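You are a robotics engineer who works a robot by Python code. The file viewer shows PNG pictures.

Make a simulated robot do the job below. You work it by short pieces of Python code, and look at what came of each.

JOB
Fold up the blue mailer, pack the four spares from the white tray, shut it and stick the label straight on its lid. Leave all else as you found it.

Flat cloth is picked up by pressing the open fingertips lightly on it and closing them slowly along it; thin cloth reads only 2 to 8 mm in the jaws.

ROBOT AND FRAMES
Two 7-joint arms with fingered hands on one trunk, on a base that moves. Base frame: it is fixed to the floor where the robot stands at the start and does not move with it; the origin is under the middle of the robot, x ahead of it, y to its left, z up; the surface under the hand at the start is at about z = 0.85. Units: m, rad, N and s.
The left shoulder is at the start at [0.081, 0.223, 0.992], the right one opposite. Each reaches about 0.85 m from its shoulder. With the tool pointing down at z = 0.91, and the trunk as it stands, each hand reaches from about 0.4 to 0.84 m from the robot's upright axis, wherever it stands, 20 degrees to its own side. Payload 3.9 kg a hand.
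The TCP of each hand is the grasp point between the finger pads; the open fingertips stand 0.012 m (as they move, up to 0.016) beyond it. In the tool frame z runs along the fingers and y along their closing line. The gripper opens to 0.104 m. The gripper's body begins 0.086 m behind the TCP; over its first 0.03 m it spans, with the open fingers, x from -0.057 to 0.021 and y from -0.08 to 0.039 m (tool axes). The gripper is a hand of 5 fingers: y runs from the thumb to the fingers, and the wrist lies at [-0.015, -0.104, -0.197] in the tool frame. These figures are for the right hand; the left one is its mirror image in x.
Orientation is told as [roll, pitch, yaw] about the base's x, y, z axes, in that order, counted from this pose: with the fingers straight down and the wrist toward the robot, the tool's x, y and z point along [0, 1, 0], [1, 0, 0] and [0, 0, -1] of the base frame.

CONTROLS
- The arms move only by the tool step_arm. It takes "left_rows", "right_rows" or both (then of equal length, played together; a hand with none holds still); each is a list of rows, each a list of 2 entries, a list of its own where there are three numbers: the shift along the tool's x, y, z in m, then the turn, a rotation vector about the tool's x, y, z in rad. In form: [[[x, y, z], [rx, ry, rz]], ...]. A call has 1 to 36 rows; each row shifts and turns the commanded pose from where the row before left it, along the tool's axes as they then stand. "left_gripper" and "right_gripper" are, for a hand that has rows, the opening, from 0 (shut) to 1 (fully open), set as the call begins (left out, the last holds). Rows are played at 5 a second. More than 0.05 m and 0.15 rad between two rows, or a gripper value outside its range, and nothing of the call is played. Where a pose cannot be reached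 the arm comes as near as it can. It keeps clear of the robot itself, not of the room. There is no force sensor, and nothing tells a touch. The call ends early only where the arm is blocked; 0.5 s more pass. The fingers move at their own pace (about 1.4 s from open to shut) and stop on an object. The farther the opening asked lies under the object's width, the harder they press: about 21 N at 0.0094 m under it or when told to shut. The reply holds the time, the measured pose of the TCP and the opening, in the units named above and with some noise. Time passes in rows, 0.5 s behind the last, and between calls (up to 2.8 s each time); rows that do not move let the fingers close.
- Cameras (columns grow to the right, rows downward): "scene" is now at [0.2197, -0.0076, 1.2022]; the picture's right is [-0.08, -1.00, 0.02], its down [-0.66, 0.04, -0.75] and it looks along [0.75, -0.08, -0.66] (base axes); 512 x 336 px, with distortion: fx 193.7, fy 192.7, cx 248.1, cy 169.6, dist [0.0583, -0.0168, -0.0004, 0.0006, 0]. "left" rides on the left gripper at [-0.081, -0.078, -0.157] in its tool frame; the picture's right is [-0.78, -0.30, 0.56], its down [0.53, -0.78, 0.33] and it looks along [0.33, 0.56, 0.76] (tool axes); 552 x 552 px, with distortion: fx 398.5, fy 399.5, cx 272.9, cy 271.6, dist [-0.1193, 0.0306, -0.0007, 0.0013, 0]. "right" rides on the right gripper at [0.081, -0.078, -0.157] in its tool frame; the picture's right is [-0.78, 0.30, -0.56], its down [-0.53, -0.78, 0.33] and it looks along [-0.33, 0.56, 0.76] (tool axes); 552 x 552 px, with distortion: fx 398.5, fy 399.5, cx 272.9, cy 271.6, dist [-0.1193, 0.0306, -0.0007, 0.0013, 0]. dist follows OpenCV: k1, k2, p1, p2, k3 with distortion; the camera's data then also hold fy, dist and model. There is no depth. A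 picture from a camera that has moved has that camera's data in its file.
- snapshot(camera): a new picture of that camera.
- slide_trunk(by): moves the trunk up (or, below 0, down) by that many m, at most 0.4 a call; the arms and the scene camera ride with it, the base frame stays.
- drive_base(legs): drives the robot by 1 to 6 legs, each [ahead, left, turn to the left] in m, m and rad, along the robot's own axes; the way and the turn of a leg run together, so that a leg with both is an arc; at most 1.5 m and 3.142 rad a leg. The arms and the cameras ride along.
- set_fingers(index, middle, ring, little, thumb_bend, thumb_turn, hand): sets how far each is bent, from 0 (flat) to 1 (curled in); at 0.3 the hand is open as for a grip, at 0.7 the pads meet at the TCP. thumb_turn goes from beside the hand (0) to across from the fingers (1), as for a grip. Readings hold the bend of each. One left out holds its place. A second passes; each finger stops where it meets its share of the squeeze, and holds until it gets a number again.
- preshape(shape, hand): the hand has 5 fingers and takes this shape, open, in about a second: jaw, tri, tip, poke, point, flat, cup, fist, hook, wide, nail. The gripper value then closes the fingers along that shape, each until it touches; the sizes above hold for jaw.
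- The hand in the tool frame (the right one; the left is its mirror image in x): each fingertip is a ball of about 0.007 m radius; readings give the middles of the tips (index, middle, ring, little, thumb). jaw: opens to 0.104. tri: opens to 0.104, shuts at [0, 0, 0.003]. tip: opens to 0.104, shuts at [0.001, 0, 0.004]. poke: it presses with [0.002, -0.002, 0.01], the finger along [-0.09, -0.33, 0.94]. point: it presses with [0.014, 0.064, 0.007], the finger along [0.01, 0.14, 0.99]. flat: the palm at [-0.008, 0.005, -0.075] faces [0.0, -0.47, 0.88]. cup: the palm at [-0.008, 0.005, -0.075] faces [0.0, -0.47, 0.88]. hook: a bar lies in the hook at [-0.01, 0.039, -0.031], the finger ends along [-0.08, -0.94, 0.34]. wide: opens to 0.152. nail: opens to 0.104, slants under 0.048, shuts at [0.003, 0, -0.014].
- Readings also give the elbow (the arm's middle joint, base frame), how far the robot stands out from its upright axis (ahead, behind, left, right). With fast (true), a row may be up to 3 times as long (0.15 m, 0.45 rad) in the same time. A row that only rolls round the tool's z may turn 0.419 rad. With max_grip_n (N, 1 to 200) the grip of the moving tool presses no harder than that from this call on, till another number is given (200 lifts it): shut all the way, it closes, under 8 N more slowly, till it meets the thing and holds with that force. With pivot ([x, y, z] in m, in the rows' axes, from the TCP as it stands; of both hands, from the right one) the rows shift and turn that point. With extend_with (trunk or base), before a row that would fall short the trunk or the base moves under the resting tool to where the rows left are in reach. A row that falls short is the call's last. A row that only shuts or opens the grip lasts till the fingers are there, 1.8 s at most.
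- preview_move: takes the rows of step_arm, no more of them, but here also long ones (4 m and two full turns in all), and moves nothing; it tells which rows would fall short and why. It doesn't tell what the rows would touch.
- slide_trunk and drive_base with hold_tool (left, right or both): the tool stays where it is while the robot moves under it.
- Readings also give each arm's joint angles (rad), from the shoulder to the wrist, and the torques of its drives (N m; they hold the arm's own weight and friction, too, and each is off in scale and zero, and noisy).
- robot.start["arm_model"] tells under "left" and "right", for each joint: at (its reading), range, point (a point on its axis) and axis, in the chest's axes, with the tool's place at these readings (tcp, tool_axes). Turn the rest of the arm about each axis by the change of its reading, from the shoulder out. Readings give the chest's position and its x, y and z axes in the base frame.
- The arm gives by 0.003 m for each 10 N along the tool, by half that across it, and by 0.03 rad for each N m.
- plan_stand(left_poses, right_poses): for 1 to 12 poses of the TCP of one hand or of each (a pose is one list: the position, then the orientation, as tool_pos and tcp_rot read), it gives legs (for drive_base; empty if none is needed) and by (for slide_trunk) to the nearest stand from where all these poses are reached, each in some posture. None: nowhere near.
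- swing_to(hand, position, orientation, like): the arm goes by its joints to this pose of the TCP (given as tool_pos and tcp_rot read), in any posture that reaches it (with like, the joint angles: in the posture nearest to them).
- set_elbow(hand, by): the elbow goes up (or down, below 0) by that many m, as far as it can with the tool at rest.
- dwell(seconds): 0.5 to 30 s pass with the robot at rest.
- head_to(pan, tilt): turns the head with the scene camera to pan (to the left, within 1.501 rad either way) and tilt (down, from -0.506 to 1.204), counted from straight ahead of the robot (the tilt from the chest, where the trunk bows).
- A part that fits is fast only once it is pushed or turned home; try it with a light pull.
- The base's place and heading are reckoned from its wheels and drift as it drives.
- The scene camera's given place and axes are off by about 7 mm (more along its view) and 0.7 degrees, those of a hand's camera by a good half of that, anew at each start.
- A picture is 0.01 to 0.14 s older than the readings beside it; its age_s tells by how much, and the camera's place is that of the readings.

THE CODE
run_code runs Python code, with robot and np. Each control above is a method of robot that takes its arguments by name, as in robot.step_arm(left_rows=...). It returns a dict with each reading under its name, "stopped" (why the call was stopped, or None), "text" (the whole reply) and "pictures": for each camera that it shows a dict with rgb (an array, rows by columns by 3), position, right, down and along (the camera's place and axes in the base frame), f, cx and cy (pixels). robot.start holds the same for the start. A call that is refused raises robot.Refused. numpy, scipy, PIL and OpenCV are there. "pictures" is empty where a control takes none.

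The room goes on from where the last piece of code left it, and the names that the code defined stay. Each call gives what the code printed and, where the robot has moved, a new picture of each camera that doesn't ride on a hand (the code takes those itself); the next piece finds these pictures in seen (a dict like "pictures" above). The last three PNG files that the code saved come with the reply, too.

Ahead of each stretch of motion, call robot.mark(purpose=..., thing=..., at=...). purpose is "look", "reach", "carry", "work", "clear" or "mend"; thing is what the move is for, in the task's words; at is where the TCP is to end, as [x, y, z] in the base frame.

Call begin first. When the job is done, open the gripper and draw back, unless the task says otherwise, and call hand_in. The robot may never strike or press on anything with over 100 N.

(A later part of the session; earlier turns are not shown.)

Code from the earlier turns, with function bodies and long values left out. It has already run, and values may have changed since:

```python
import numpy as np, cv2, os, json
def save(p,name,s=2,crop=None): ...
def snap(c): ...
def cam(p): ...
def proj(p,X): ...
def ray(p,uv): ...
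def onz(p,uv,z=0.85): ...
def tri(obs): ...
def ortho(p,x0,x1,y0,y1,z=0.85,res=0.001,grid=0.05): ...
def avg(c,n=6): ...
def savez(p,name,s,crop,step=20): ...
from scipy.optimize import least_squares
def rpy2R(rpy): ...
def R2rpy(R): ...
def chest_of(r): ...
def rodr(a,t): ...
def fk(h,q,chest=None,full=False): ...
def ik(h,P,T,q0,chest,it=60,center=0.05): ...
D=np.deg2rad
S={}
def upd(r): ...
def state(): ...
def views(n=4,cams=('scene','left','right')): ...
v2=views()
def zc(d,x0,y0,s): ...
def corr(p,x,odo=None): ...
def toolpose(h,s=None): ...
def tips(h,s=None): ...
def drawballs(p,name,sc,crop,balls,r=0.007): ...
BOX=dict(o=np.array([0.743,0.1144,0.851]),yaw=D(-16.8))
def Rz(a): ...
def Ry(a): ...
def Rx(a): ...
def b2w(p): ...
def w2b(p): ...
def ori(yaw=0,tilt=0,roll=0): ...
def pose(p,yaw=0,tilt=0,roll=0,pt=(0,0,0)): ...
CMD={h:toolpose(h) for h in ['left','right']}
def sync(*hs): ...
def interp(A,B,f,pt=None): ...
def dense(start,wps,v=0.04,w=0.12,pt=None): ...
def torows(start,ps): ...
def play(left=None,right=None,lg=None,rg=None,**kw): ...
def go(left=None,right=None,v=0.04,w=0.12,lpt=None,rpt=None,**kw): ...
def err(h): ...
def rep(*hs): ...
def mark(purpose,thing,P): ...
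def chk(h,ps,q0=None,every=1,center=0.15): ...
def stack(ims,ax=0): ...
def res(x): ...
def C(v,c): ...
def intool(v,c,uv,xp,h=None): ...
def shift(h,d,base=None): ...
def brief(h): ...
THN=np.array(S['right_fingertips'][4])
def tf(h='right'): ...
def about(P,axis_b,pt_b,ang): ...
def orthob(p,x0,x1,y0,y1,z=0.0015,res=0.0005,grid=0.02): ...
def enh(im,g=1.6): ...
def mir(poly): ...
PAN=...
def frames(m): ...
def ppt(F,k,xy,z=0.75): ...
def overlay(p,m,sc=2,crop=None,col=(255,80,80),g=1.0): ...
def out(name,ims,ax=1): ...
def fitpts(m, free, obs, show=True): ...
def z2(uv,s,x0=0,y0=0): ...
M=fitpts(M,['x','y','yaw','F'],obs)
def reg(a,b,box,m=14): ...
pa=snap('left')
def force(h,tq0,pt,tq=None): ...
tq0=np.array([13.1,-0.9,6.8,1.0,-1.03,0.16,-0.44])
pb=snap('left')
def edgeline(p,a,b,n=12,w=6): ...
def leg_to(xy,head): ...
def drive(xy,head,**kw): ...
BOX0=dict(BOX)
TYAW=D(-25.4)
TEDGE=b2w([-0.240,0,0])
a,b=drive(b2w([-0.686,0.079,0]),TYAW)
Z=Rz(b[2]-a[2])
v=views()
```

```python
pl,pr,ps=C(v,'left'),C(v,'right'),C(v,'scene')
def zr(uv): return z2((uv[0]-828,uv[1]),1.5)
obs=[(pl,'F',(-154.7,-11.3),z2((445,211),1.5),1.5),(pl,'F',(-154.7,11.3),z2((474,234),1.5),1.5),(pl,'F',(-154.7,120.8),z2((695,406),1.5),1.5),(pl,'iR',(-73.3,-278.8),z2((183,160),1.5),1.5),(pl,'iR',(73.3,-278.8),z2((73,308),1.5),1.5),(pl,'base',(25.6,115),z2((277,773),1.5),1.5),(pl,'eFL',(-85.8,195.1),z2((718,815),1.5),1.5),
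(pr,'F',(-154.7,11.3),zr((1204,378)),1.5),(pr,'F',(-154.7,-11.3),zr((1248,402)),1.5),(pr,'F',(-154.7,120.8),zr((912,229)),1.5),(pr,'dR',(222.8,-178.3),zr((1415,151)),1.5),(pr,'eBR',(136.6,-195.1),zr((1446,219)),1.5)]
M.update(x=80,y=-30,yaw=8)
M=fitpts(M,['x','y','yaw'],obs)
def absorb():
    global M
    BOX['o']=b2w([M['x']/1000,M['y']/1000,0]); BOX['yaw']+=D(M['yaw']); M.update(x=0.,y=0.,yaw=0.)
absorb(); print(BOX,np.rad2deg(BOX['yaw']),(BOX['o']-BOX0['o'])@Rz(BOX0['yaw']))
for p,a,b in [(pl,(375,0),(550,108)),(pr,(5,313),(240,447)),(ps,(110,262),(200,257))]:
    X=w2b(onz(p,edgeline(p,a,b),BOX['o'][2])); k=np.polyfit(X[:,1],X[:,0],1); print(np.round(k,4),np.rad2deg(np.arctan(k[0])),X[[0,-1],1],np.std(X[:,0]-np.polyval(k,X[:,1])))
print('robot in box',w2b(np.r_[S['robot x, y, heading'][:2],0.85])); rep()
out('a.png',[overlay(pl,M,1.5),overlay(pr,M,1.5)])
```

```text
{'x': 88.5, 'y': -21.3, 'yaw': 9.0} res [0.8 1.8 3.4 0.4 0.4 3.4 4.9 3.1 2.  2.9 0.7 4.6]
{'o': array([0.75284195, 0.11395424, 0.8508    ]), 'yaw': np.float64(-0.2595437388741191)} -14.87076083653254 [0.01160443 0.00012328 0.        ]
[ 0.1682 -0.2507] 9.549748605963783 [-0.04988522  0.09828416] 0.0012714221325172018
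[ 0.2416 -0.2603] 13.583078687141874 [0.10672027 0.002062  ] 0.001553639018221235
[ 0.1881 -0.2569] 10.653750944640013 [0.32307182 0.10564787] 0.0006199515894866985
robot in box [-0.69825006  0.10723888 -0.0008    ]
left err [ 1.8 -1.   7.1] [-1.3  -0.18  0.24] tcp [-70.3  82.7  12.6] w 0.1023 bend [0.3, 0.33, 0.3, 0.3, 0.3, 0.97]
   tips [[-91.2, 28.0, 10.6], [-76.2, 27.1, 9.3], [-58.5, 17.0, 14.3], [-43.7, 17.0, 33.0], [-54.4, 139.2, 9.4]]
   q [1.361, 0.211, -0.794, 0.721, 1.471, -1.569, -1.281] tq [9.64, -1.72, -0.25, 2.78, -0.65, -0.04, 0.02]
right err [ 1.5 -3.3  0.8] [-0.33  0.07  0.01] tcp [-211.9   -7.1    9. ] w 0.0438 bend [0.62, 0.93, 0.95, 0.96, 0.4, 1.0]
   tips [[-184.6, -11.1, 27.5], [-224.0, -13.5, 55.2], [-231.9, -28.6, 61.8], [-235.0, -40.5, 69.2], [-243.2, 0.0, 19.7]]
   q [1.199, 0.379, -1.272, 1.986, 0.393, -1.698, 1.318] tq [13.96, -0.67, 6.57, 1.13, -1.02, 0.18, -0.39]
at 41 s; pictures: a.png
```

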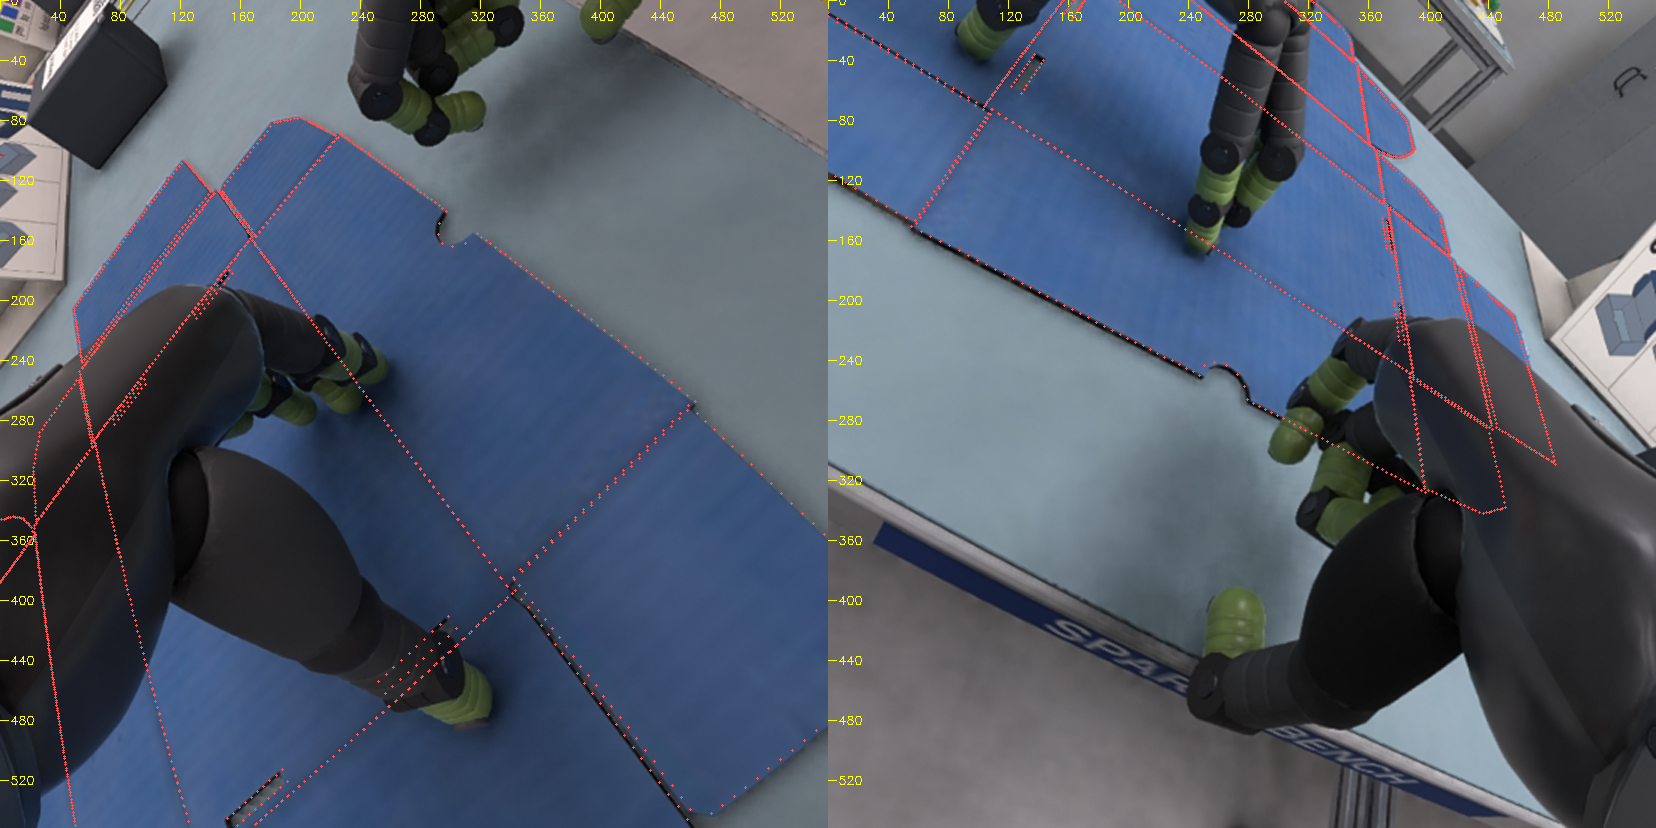

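```python
def mx(p,h): return np.array([p[0] if h=='right' else -p[0],p[1],p[2]])
MID=np.array([-0.0112,0.0601,0.004])
LH=pose([0.092,0.243,0.055],0,10,pt=mx(MID,'left')); RH=pose([0.092,-0.243,0.055],0,15,pt=MID)
Lp=dense(CMD['left'],[shift('left',[0,0,0.025]),LH]); Rp=dense(CMD['right'],[shift('right',[0,0,0.03]),RH],v=0.035)
print(len(Lp),len(Rp)); chk('left',Lp,every=5); chk('right',Rp+[pose([0.092,-0.243,0.005],0,15,pt=MID)],every=5)
pv=robot.preview_move(left_rows=torows(CMD['left'],Lp+[Lp[-1]]*(max(len(Lp),len(Rp))-len(Lp))),right_rows=torows(CMD['right'],Rp+[Rp[-1]]*(max(len(Lp),len(Rp))-len(Rp)))); print(pv['text'])
```

```text
17 11
0 [ 1.43  0.23 -0.91  0.71  1.57 -1.56 -1.26] e 0.0000 m 0.45 elbow [-0.3   0.32  0.19] wrist [-0.03  0.18  0.23]
5 [ 1.36  0.51 -1.01  1.1   1.51 -1.2  -0.66] e 0.0000 m 0.81 elbow [-0.31  0.41  0.17] wrist [-0.07  0.24  0.23]
10 [ 1.32  0.65 -1.05  1.32  1.14 -1.03  0.05] e 0.0000 m 0.98 elbow [-0.33  0.45  0.17] wrist [-0.1   0.26  0.23]
15 [ 1.34  0.65 -1.1   1.36  0.72 -1.14  0.74] e 0.0000 m 0.87 elbow [-0.33  0.45  0.17] wrist [-0.11  0.25  0.22]
16 [ 1.35  0.64 -1.11  1.34  0.66 -1.18  0.86] e 0.0000 m 0.82 elbow [-0.33  0.45  0.17] wrist [-0.1   0.25  0.22]
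0 [ 1.38  0.39 -1.38  1.99  0.55 -1.68  1.43] e 0.0000 m 0.33 elbow [-0.43 -0.28  0.17] wrist [-0.35  0.01  0.22]
5 [ 1.44  0.56 -1.36  1.6   0.66 -1.16  1.05] e 0.0000 m 0.85 elbow [-0.45 -0.33  0.19] wrist [-0.23 -0.12  0.21]
10 [ 1.44  0.38 -1.15  0.8   0.98 -0.76  0.26] e 0.0000 m 0.77 elbow [-0.42 -0.28  0.19] wrist [-0.12 -0.25  0.21]
11 [ 1.36  0.35 -1.13  0.74  0.96 -0.68  0.23] e 0.0000 m 0.71 elbow [-0.42 -0.27  0.17] wrist [-0.12 -0.25  0.16]
every row is in reach
left fingertips at the last pose, as now bent (base frame): [[0.9, 0.309, 0.911], [0.901, 0.324, 0.909], [0.91, 0.342, 0.913], [0.908, 0.358, 0.931], [0.79, 0.344, 0.891]]
right fingertips at the last pose, as now bent (base frame): [[0.751, -0.127, 0.916], [0.708, -0.126, 0.939], [0.699, -0.14, 0.946], [0.694, -0.151, 0.953], [0.695, -0.112, 0.902]]
at 41 s; pictures: scene
```

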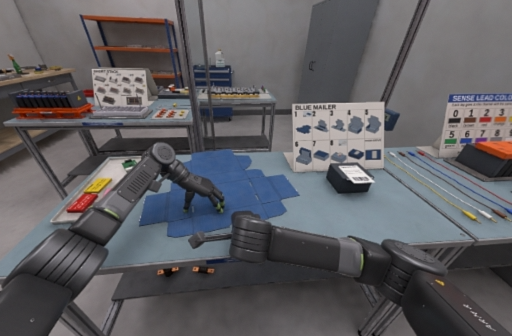

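```python
mark('reach','side flaps of the blue mailer',RH)
play(Lp,Rp)
FT={}
def fingers(h,**k):
    r=upd(robot.set_fingers(hand=h,**k)); print(h,S[h+'_bend'],S[h+'_fingertips']); return r
fingers('right',index=0.35,middle=0.35,ring=0.35,little=0.35,thumb_bend=0.15,thumb_turn=0.0)
fingers('left',index=0.35,middle=0.35,ring=0.35,little=0.35,thumb_bend=0.15,thumb_turn=0.0)
rep()
v=views(); out('a.png',[overlay(C(v,'left'),M,1.5),overlay(C(v,'right'),M,1.5)]); out('b.png',overlay(C(v,'scene'),M,3))
```

```text
right [0.54, 0.6, 0.7, 0.75, 0.25, 0.82] [[0.005, 0.0319, 0.0009], [-0.009, 0.0296, -0.0098], [-0.027, 0.0207, -0.0163], [-0.0382, 0.0092, -0.0306], [0.0241, -0.0712, -0.0038]]
left [0.3, 0.35, 0.35, 0.35, 0.23, 0.69] [[-0.0059, 0.0582, 0.0032], [0.0111, 0.0531, 0.004], [0.0274, 0.0527, -0.0003], [0.0428, 0.0532, -0.0159], [-0.0451, -0.0712, -0.0106]]
left err [ 2.  -1.6  3.7] [-1.47 -0.21  0.46] tcp [ 34.1 230.2  52.2] w 0.1213 bend [0.3, 0.35, 0.35, 0.35, 0.23, 0.69]
   tips [[92.0, 225.0, 59.5], [87.0, 241.9, 57.4], [85.7, 258.3, 61.1], [83.3, 274.0, 76.2], [-37.5, 184.5, 51.2]]
   q [1.147, 0.52, -0.705, 1.361, 0.459, -1.309, 0.67] tq [13.6, 3.5, 5.87, 4.56, -0.65, 0.5, 0.19]
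right err [ 2.2 -1.8  0.8] [-0.39 -0.01  0.1 ] tcp [  35.1 -233.6   44.1] w 0.1176 bend [0.39, 0.42, 0.5, 0.69, 0.16, 0.55]
   tips [[81.0, -226.9, 52.4], [78.3, -244.4, 55.5], [68.2, -260.2, 58.0], [46.7, -271.6, 68.5], [-36.3, -167.0, 48.5]]
   q [1.412, 0.38, -1.07, 0.827, 0.923, -0.796, 0.237] tq [19.66, 0.68, 5.26, 1.18, -0.38, 0.87, -0.4]
at 48 s; pictures: scene, a.png, b.png
```

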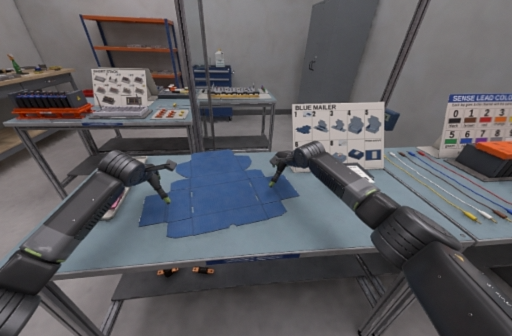

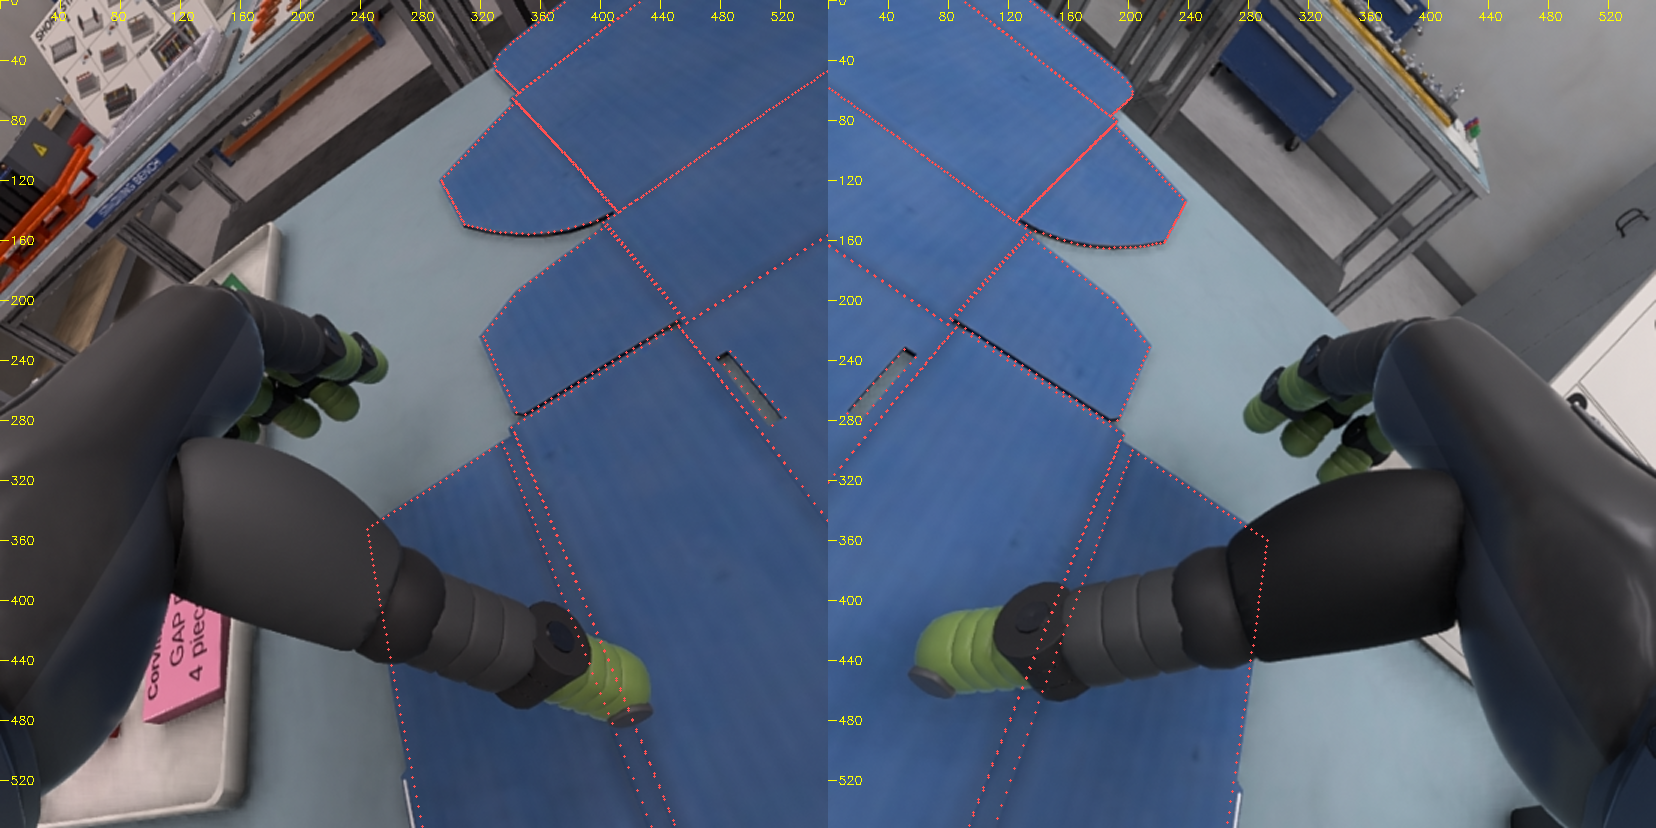

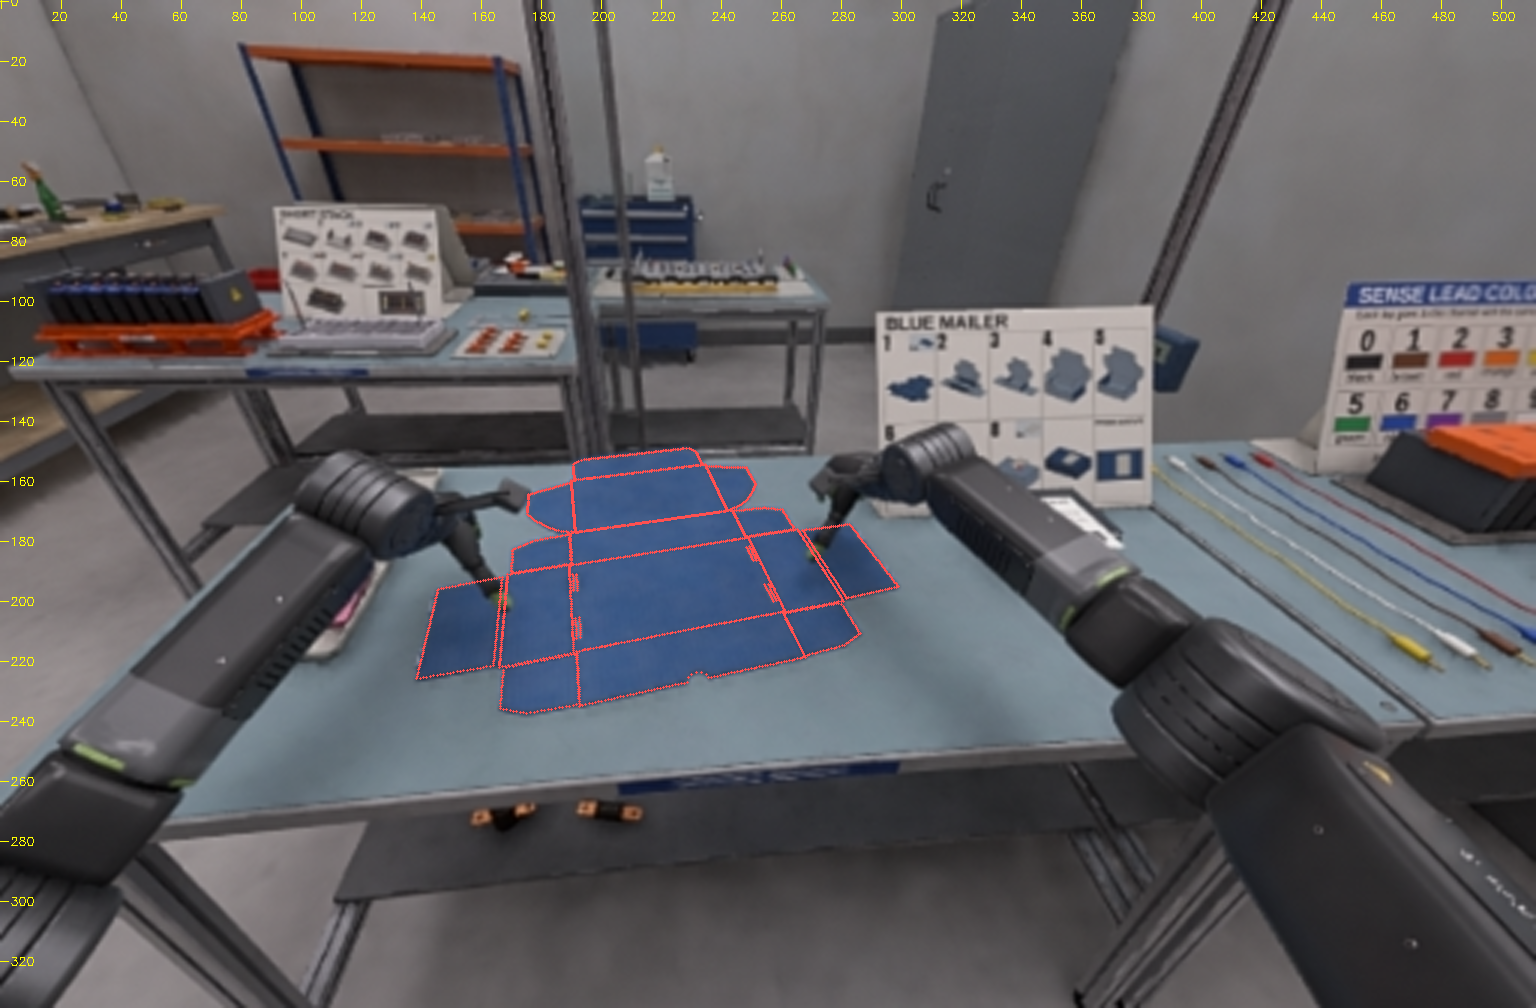

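```python
r=upd(robot.dwell(seconds=1.5)); rep(); print(S['left_fingertips'],S['right_fingertips'])
```

```text
left err [ 2.  -1.6  3.7] [-1.47 -0.21  0.46] tcp [ 34.1 230.2  52.2] w 0.1383 bend [0.3, 0.35, 0.35, 0.36, 0.21, 0.32]
   tips [[92.0, 225.0, 59.5], [87.0, 241.9, 57.4], [85.7, 258.3, 61.1], [83.3, 274.0, 76.2], [-30.7, 138.6, 92.5]]
   q [1.147, 0.52, -0.705, 1.361, 0.459, -1.309, 0.67] tq [13.54, 3.75, 6.54, 4.4, -0.67, 0.48, 0.12]
right err [ 2.2 -1.8  0.8] [-0.39 -0.01  0.1 ] tcp [  35.1 -233.6   44.1] w 0.1418 bend [0.31, 0.35, 0.35, 0.53, 0.15, 0.23]
   tips [[91.4, -227.6, 56.1], [87.5, -244.3, 53.9], [85.9, -260.7, 57.5], [63.6, -272.6, 67.0], [-31.3, -134.2, 86.0]]
   q [1.412, 0.38, -1.07, 0.827, 0.923, -0.796, 0.237] tq [19.02, 0.68, 5.35, 1.56, -0.36, 1.05, -0.34]
[[-0.0059, 0.0582, 0.0032], [0.0111, 0.0531, 0.004], [0.0274, 0.0527, -0.0003], [0.0428, 0.0532, -0.0159], [-0.0921, -0.0578, -0.049]] [[0.0058, 0.0575, 0.003], [-0.0109, 0.0531, 0.0042], [-0.0273, 0.0525, 0.0004], [-0.0392, 0.0333, -0.0145], [0.0992, -0.0529, -0.0583]]
at 50 s; pictures: scene
```

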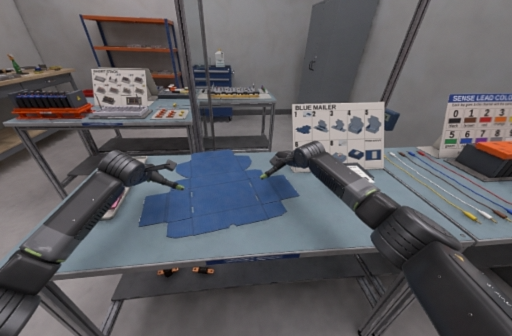

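```python
sync('left','right')
MIDL=np.array(S['left_fingertips'][1]); MIDR=np.array(S['right_fingertips'][1])
def inblank(P,dx,dy,dyaw):
    Z=Rz(D(dyaw)); return b2w(Z@w2b(P[0])+[dx,dy,0]),Z@P[1]
Ld=pose([0.087,0.243,0.0055],0,8,pt=MIDL); Rd=pose([0.087,-0.243,0.0055],0,14,pt=MIDR)
go([shift('left',[0,0,0.008],Ld),Ld+(0.004,)],[shift('right',[0,0,0.008],Rd),Rd+(0.004,)],v=0.022); brief('left'); brief('right')
Lc=pose([0.079,0.243,0.0055],0,8,pt=MIDL); Rc=pose([0.079,-0.243,0.0055],0,14,pt=MIDR)
def pull(f): return [inblank(P,-0.1995*f,0.0135*f,-10.5*f) for P in (Lc,Rc)]
mark('carry','blue mailer',pull(1)[1])
fs=[0,0.03,0.08,0.14,0.2]
play([pull(f)[0] for f in fs],[pull(f)[1] for f in fs]); brief('left'); brief('right')
mm=dict(M); mm.update(x=-199.5*0.2,y=13.5*0.2,yaw=-2.1)
v=views(2); out('a.png',[overlay(C(v,'left'),mm,1.5),overlay(C(v,'right'),mm,1.5)])
```

```text
left err [-1.3  2.9 -0.1] [-0.06 -0.02  0.02] tipz [ 7.   6.3  9.6 24.  81.7] tq [12.97, 3.07, 5.49, 3.7, -0.51, 0.39, 0.09]
right err [ 0.8 -0.5  0.8] [-0.11 -0.04  0.12] tipz [ 8.5  6.3  9.9 25.5 70.9] tq [18.23, 0.71, 4.01, 1.68, -0.41, 0.66, -0.27]
left err [-0.6  2.3  0.9] [ 0.45  0.02 -0.1 ] tipz [ 7.8  7.8 10.8 26.6 81.1] tq [11.78, 3.61, 5.43, 3.13, -0.1, 0.27, 0.02]
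right err [-0.7  0.1  1.8] [ 0.15 -0.44 -0.  ] tipz [ 9.9  6.4 11.1 26.6 72. ] tq [15.23, 2.27, 5.84, 0.75, -0.4, 0.33, -0.34]
at 53 s; pictures: scene, a.png
```

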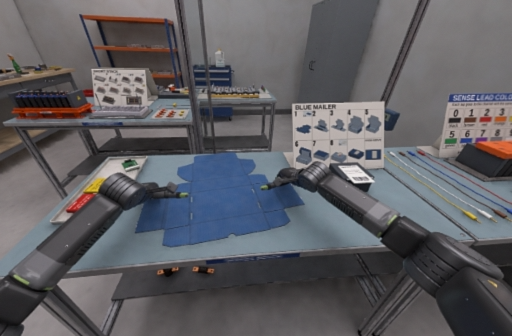

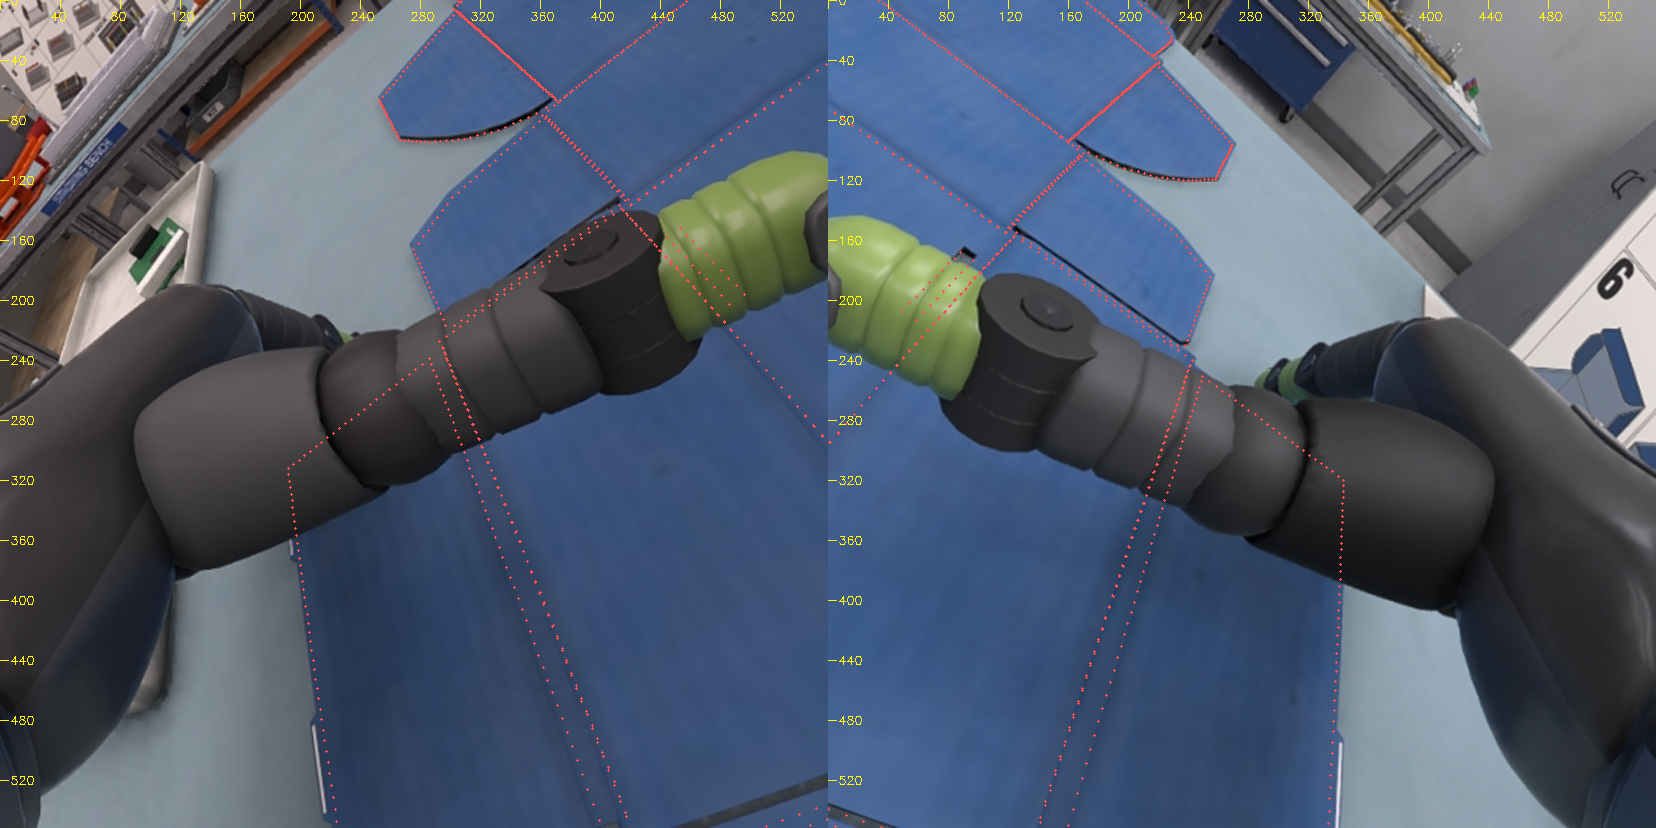

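```python
fs=[0.25,0.33,0.42,0.51,0.6,0.69,0.78,0.86,0.92,0.97,1.0]
play([pull(f)[0] for f in fs],[pull(f)[1] for f in fs]); brief('left'); brief('right')
M.update(x=-199.5,y=13.5,yaw=-10.5); absorb()
v=views(); out('a.png',[overlay(C(v,'left'),M,1.5),overlay(C(v,'right'),M,1.5)]); out('b.png',overlay(C(v,'scene'),M,3))
```

```text
left err [-0.6 -1.7  3.1] [-0.12 -0.35 -0.42] tipz [10.5  8.2 13.3 28.7 83.9] tq [7.55, 8.7, 5.39, 1.61, -0.28, 0.02, 0.08]
right err [-2.2 -0.   1.9] [-0.16  0.05 -0.11] tipz [ 8.5 10.3 11.  26.6 72. ] tq [10.09, 4.18, 6.16, 0.34, -0.68, 0.32, -0.4]
at 56 s; pictures: scene, a.png, b.png
```

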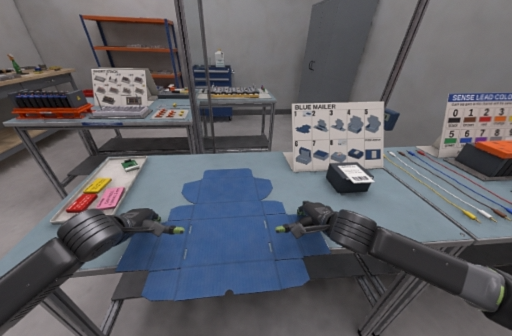

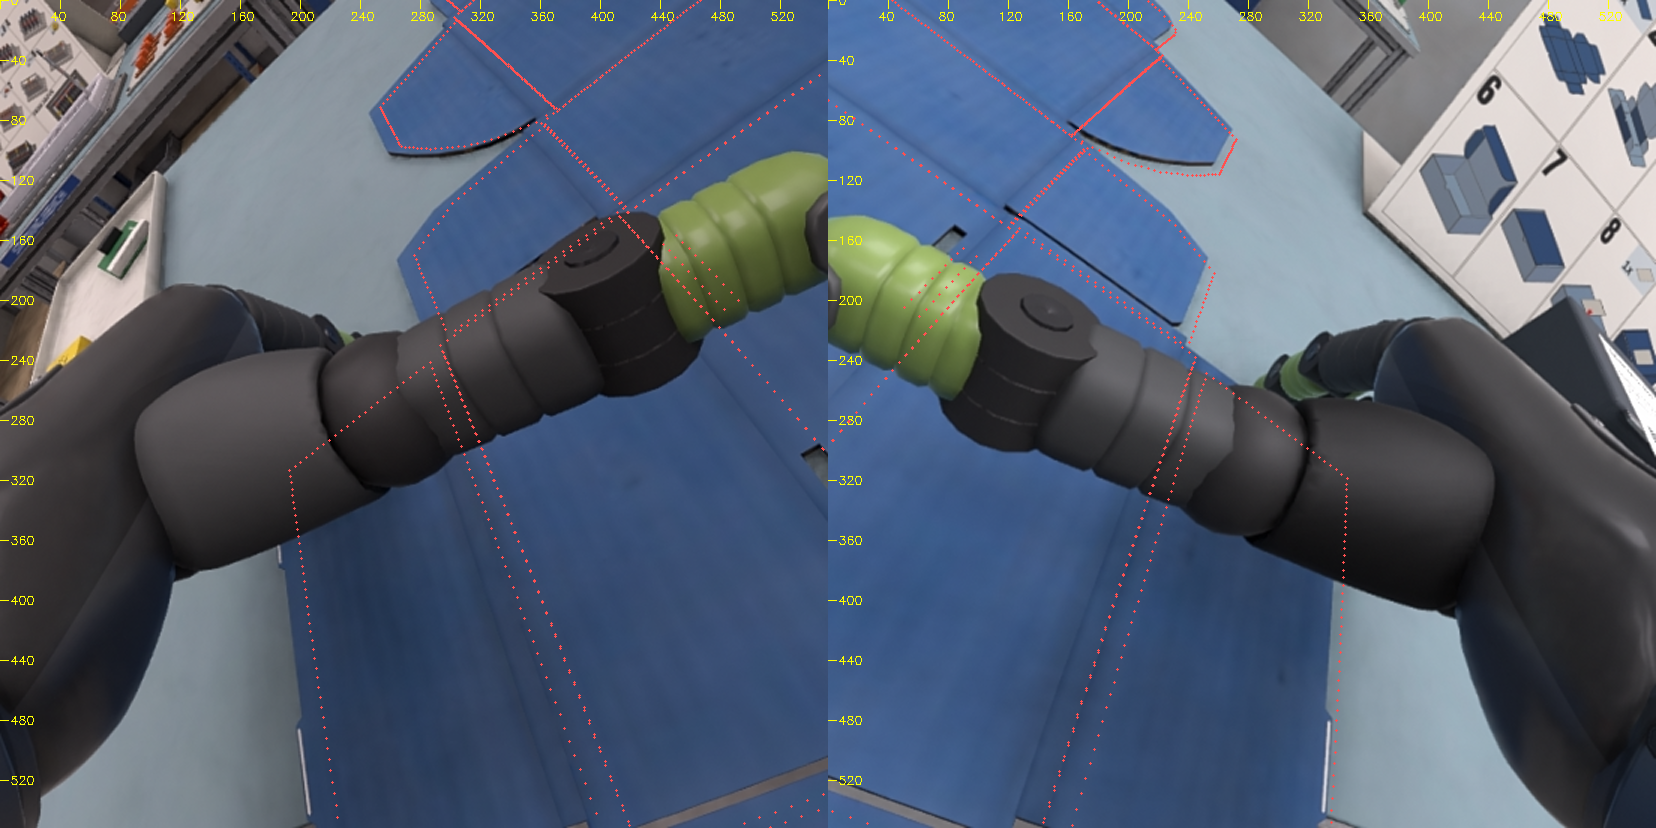

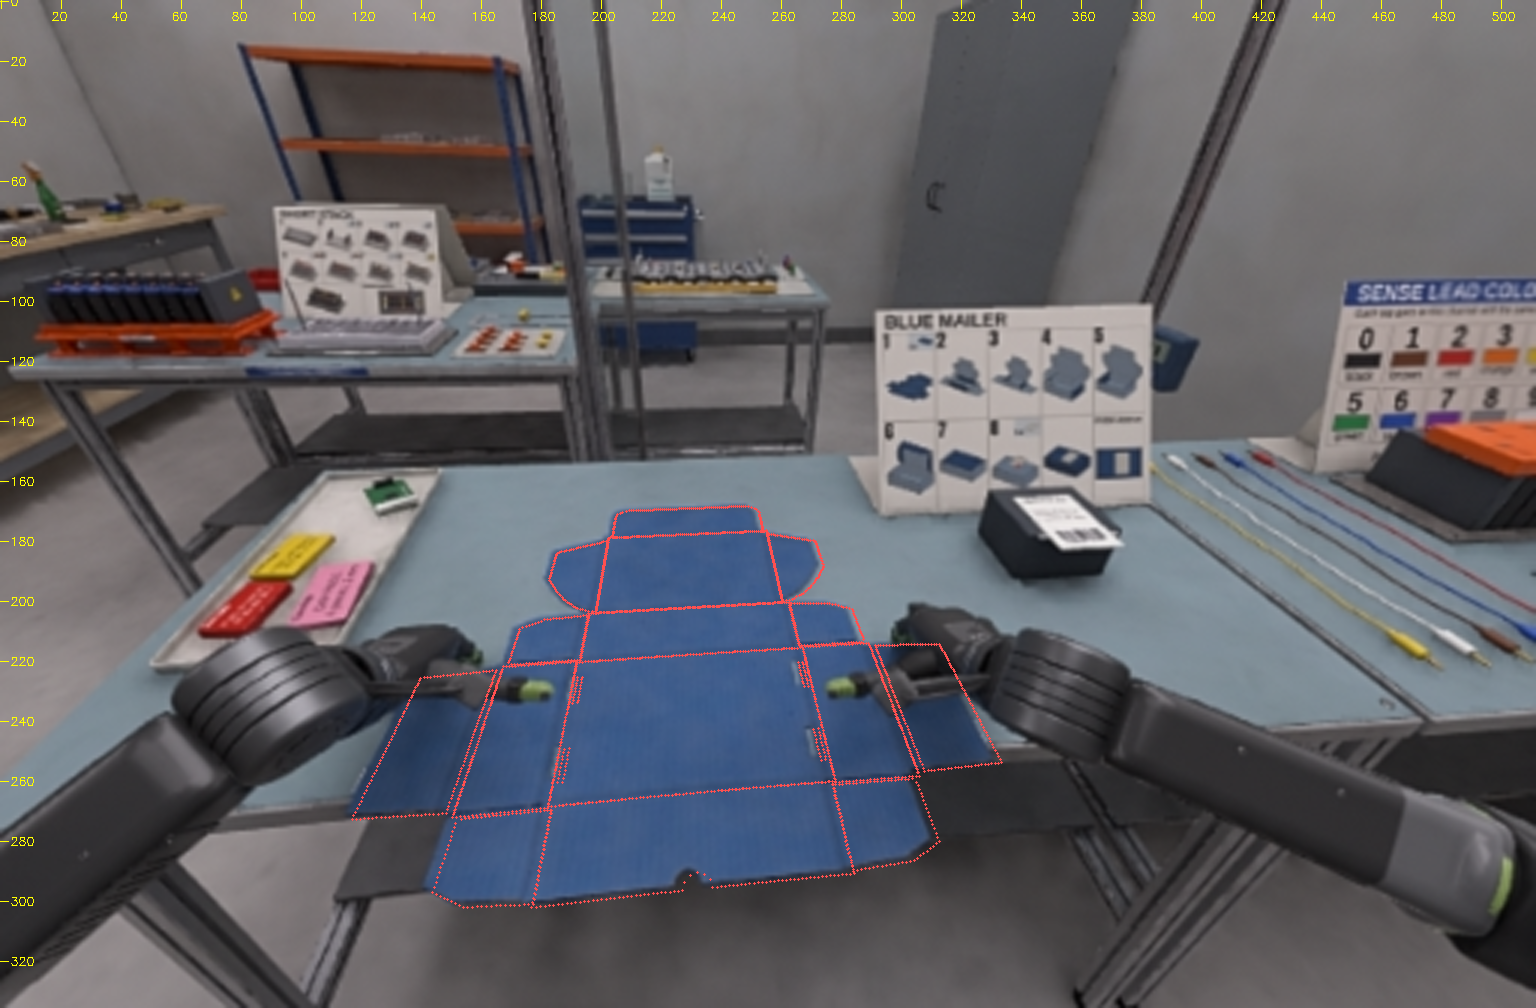

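```python
from matplotlib.path import Path as MPath
```

```text
Traceback (most recent call last):
  File "code45", line 2, in <module>
    from matplotlib.path import Path as MPath
ModuleNotFoundError: No module named 'matplotlib'
at 56 s; pictures: none, as the robot has not moved
```

```python
def inpoly(P,poly):
    poly=np.array(poly,float); x,y=P[:,0],P[:,1]; ins=np.zeros(len(P),bool)
    for a,b in zip(poly,np.roll(poly,-1,0)):
        if a[1]==b[1]: continue
        ins^=((a[1]>y)!=(b[1]>y))&(x<(b[0]-a[0])*(y-a[1])/(b[1]-a[1])+a[0])
    return ins
SAMP=[]
for k,v_ in PAN.items():
    P=np.array(v_[3]+[v_[3][0]],float)
    for a,b in zip(P[:-1],P[1:]):
        L=np.linalg.norm(b-a); n=int(L/5)
        for f in (np.arange(n)+0.5)/max(n,1): SAMP.append((k,a+(b-a)*f,(b-a)/L))
SK=np.array([s[0] for s in SAMP]); SP=np.array([s[1] for s in SAMP]); ST=np.array([s[2] for s in SAMP])
def samp3(F,off=0.0,z=0.75):
    X=np.zeros((len(SP),3))
    for k in PAN: X[SK==k]=ppt(F,k,SP[SK==k]+off*ST[SK==k],z)
    return X
def hits(F,c,dirs):
    t=np.full(len(dirs),np.inf)
    for k,v_ in PAN.items():
        R,tt=F[k]; o=R.T@(c*1000-tt); d=dirs@R
        with np.errstate(all='ignore'): s=(0.75-o[2])/d[:,2]
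        P=o[:2]+d[:,:2]*s[:,None]; ok=(s>0)&inpoly(P,v_[3]); t=np.where(ok&(s<t),s,t)
    return t/1000
def blue(p):
    a=cv2.GaussianBlur(p['rgb'].astype(np.float32),(0,0),0.5); return (a[...,2]-a[...,0])/(a[...,2]+a[...,0]+25)
def autofit(m,free,pics,ws=(14,7,3),show=True,only=None):
    m=dict(m); Bs=[blue(p) for p in pics]; xinit=np.array([m[k] for k in free],float)
    for w in ws:
        F=frames(m); X=samp3(F); X2=samp3(F,1.0); data=[]
        for p,B in zip(pics,Bs):
            sc=0.45 if p['f']<250 else 1; ww=max(2,w*sc)
            uv=proj(p,b2w(X)); t=proj(p,b2w(X2))-uv; t/=np.linalg.norm(t,axis=1,keepdims=True)+1e-9; n=np.c_[-t[:,1],t[:,0]]
            H,W=B.shape; ok=(uv[:,0]>3)&(uv[:,0]<W-4)&(uv[:,1]>3)&(uv[:,1]<H-4)
            if only: ok&=np.isin(SK,only)
            idx=np.where(ok)[0]
            if not len(idx): continue
            c=w2b(p['position']); Z=Rz(BOX['yaw'])
            h1=np.isfinite(hits(F,c,ray(p,uv[idx]+n[idx]*1.5)[1]@Z)); h2=np.isfinite(hits(F,c,ray(p,uv[idx]-n[idx]*1.5)[1]@Z))
            sg=np.where(h2,1,-1); n[idx]*=sg[:,None]
            h3=np.isfinite(hits(F,c,ray(p,uv[idx]+n[idx]*6*sc)[1]@Z)); idx=idx[(h1!=h2)&~h3]
            if not len(idx): continue
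            s=np.arange(-ww-2,ww+2.01,0.25); G=(uv[idx,None]+n[idx,None]*s[None,:,None]).astype(np.float32)
            prof=cv2.remap(B,G[...,0],G[...,1],cv2.INTER_LINEAR,borderMode=cv2.BORDER_REPLICATE)
            g=prof[:,:-12]-prof[:,12:]; j=(g-0.03*np.abs(s[6:-6])/ww).argmax(1); ar=np.arange(len(idx)); good=(g[ar,j]>0.08)&(prof[ar,j]>0.19)
            tg=uv[idx]+n[idx]*s[j+6][:,None]; data.append((p,idx[good],tg[good],n[idx][good],sc))
        def r(x):
            mm=dict(m); mm.update(zip(free,x)); X=b2w(samp3(frames(mm)))
            return np.r_[np.concatenate([np.sum((proj(p,X[i])-tg)*n,1)/(1.0 if sc==1 else 0.8) for p,i,tg,n,sc in data if len(i)]),0.03*(x-xinit)]
        s=least_squares(r,np.array([m[k] for k in free],float),loss='cauchy',f_scale=max(1.0,w/5)); m.update(zip(free,map(float,s.x)))
    if show: print({k:round(m[k],1) for k in free},'n',[len(d[1]) for d in data],'med',round(float(np.median(np.abs(s.fun))),2))
    return m
def CC(v): return [C(v,c) for c in ('left','right','scene') if c in v]
def show(v,m=None,g=1.0,crop=(60,60,420,336)):
    m=m or M
    out('a.png',[overlay(C(v,c),m,1.5,g=g) for c in ('left','right')]); out('b.png',overlay(C(v,'scene'),m,3.5,crop))
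M=autofit(M,['x','y','yaw'],CC(v)); absorb(); show(v)
ps=C(v,'scene')
for a,b in [((62,272),(112,268)),((336,249),(380,246))]:
    print(np.round(w2b(onz(ps,edgeline(ps,a,b,n=4,w=4),BOX['o'][2])),4))
print('edge',(w2b(TEDGE)),np.rad2deg(TYAW-BOX['yaw']),'robot',w2b(np.r_[S['robot x, y, heading'][:2],0.85]))
out('c.png',orthob(ps,-0.25,0.6,-0.75,0.75,z=0,res=0.001,grid=0.05))
```

```text
{'x': 4.9, 'y': 8.2, 'yaw': -0.2} n [103, 102, 371] med 0.39
[[-0.0533  0.408   0.    ]
 [-0.0627  0.3646  0.    ]
 [-0.0614  0.3281  0.    ]
 [-0.0601  0.2907  0.    ]]
[[-0.058  -0.3039  0.    ]
 [-0.0652 -0.343   0.    ]
 [-0.0701 -0.3826  0.    ]
 [-0.0697 -0.4252  0.    ]]
edge [-0.05504234 -0.02267071  0.        ] 0.13753415023047752 robot [-0.51246756 -0.00844618 -0.0008    ]
at 56 s; pictures: a.png, b.png, c.png
```

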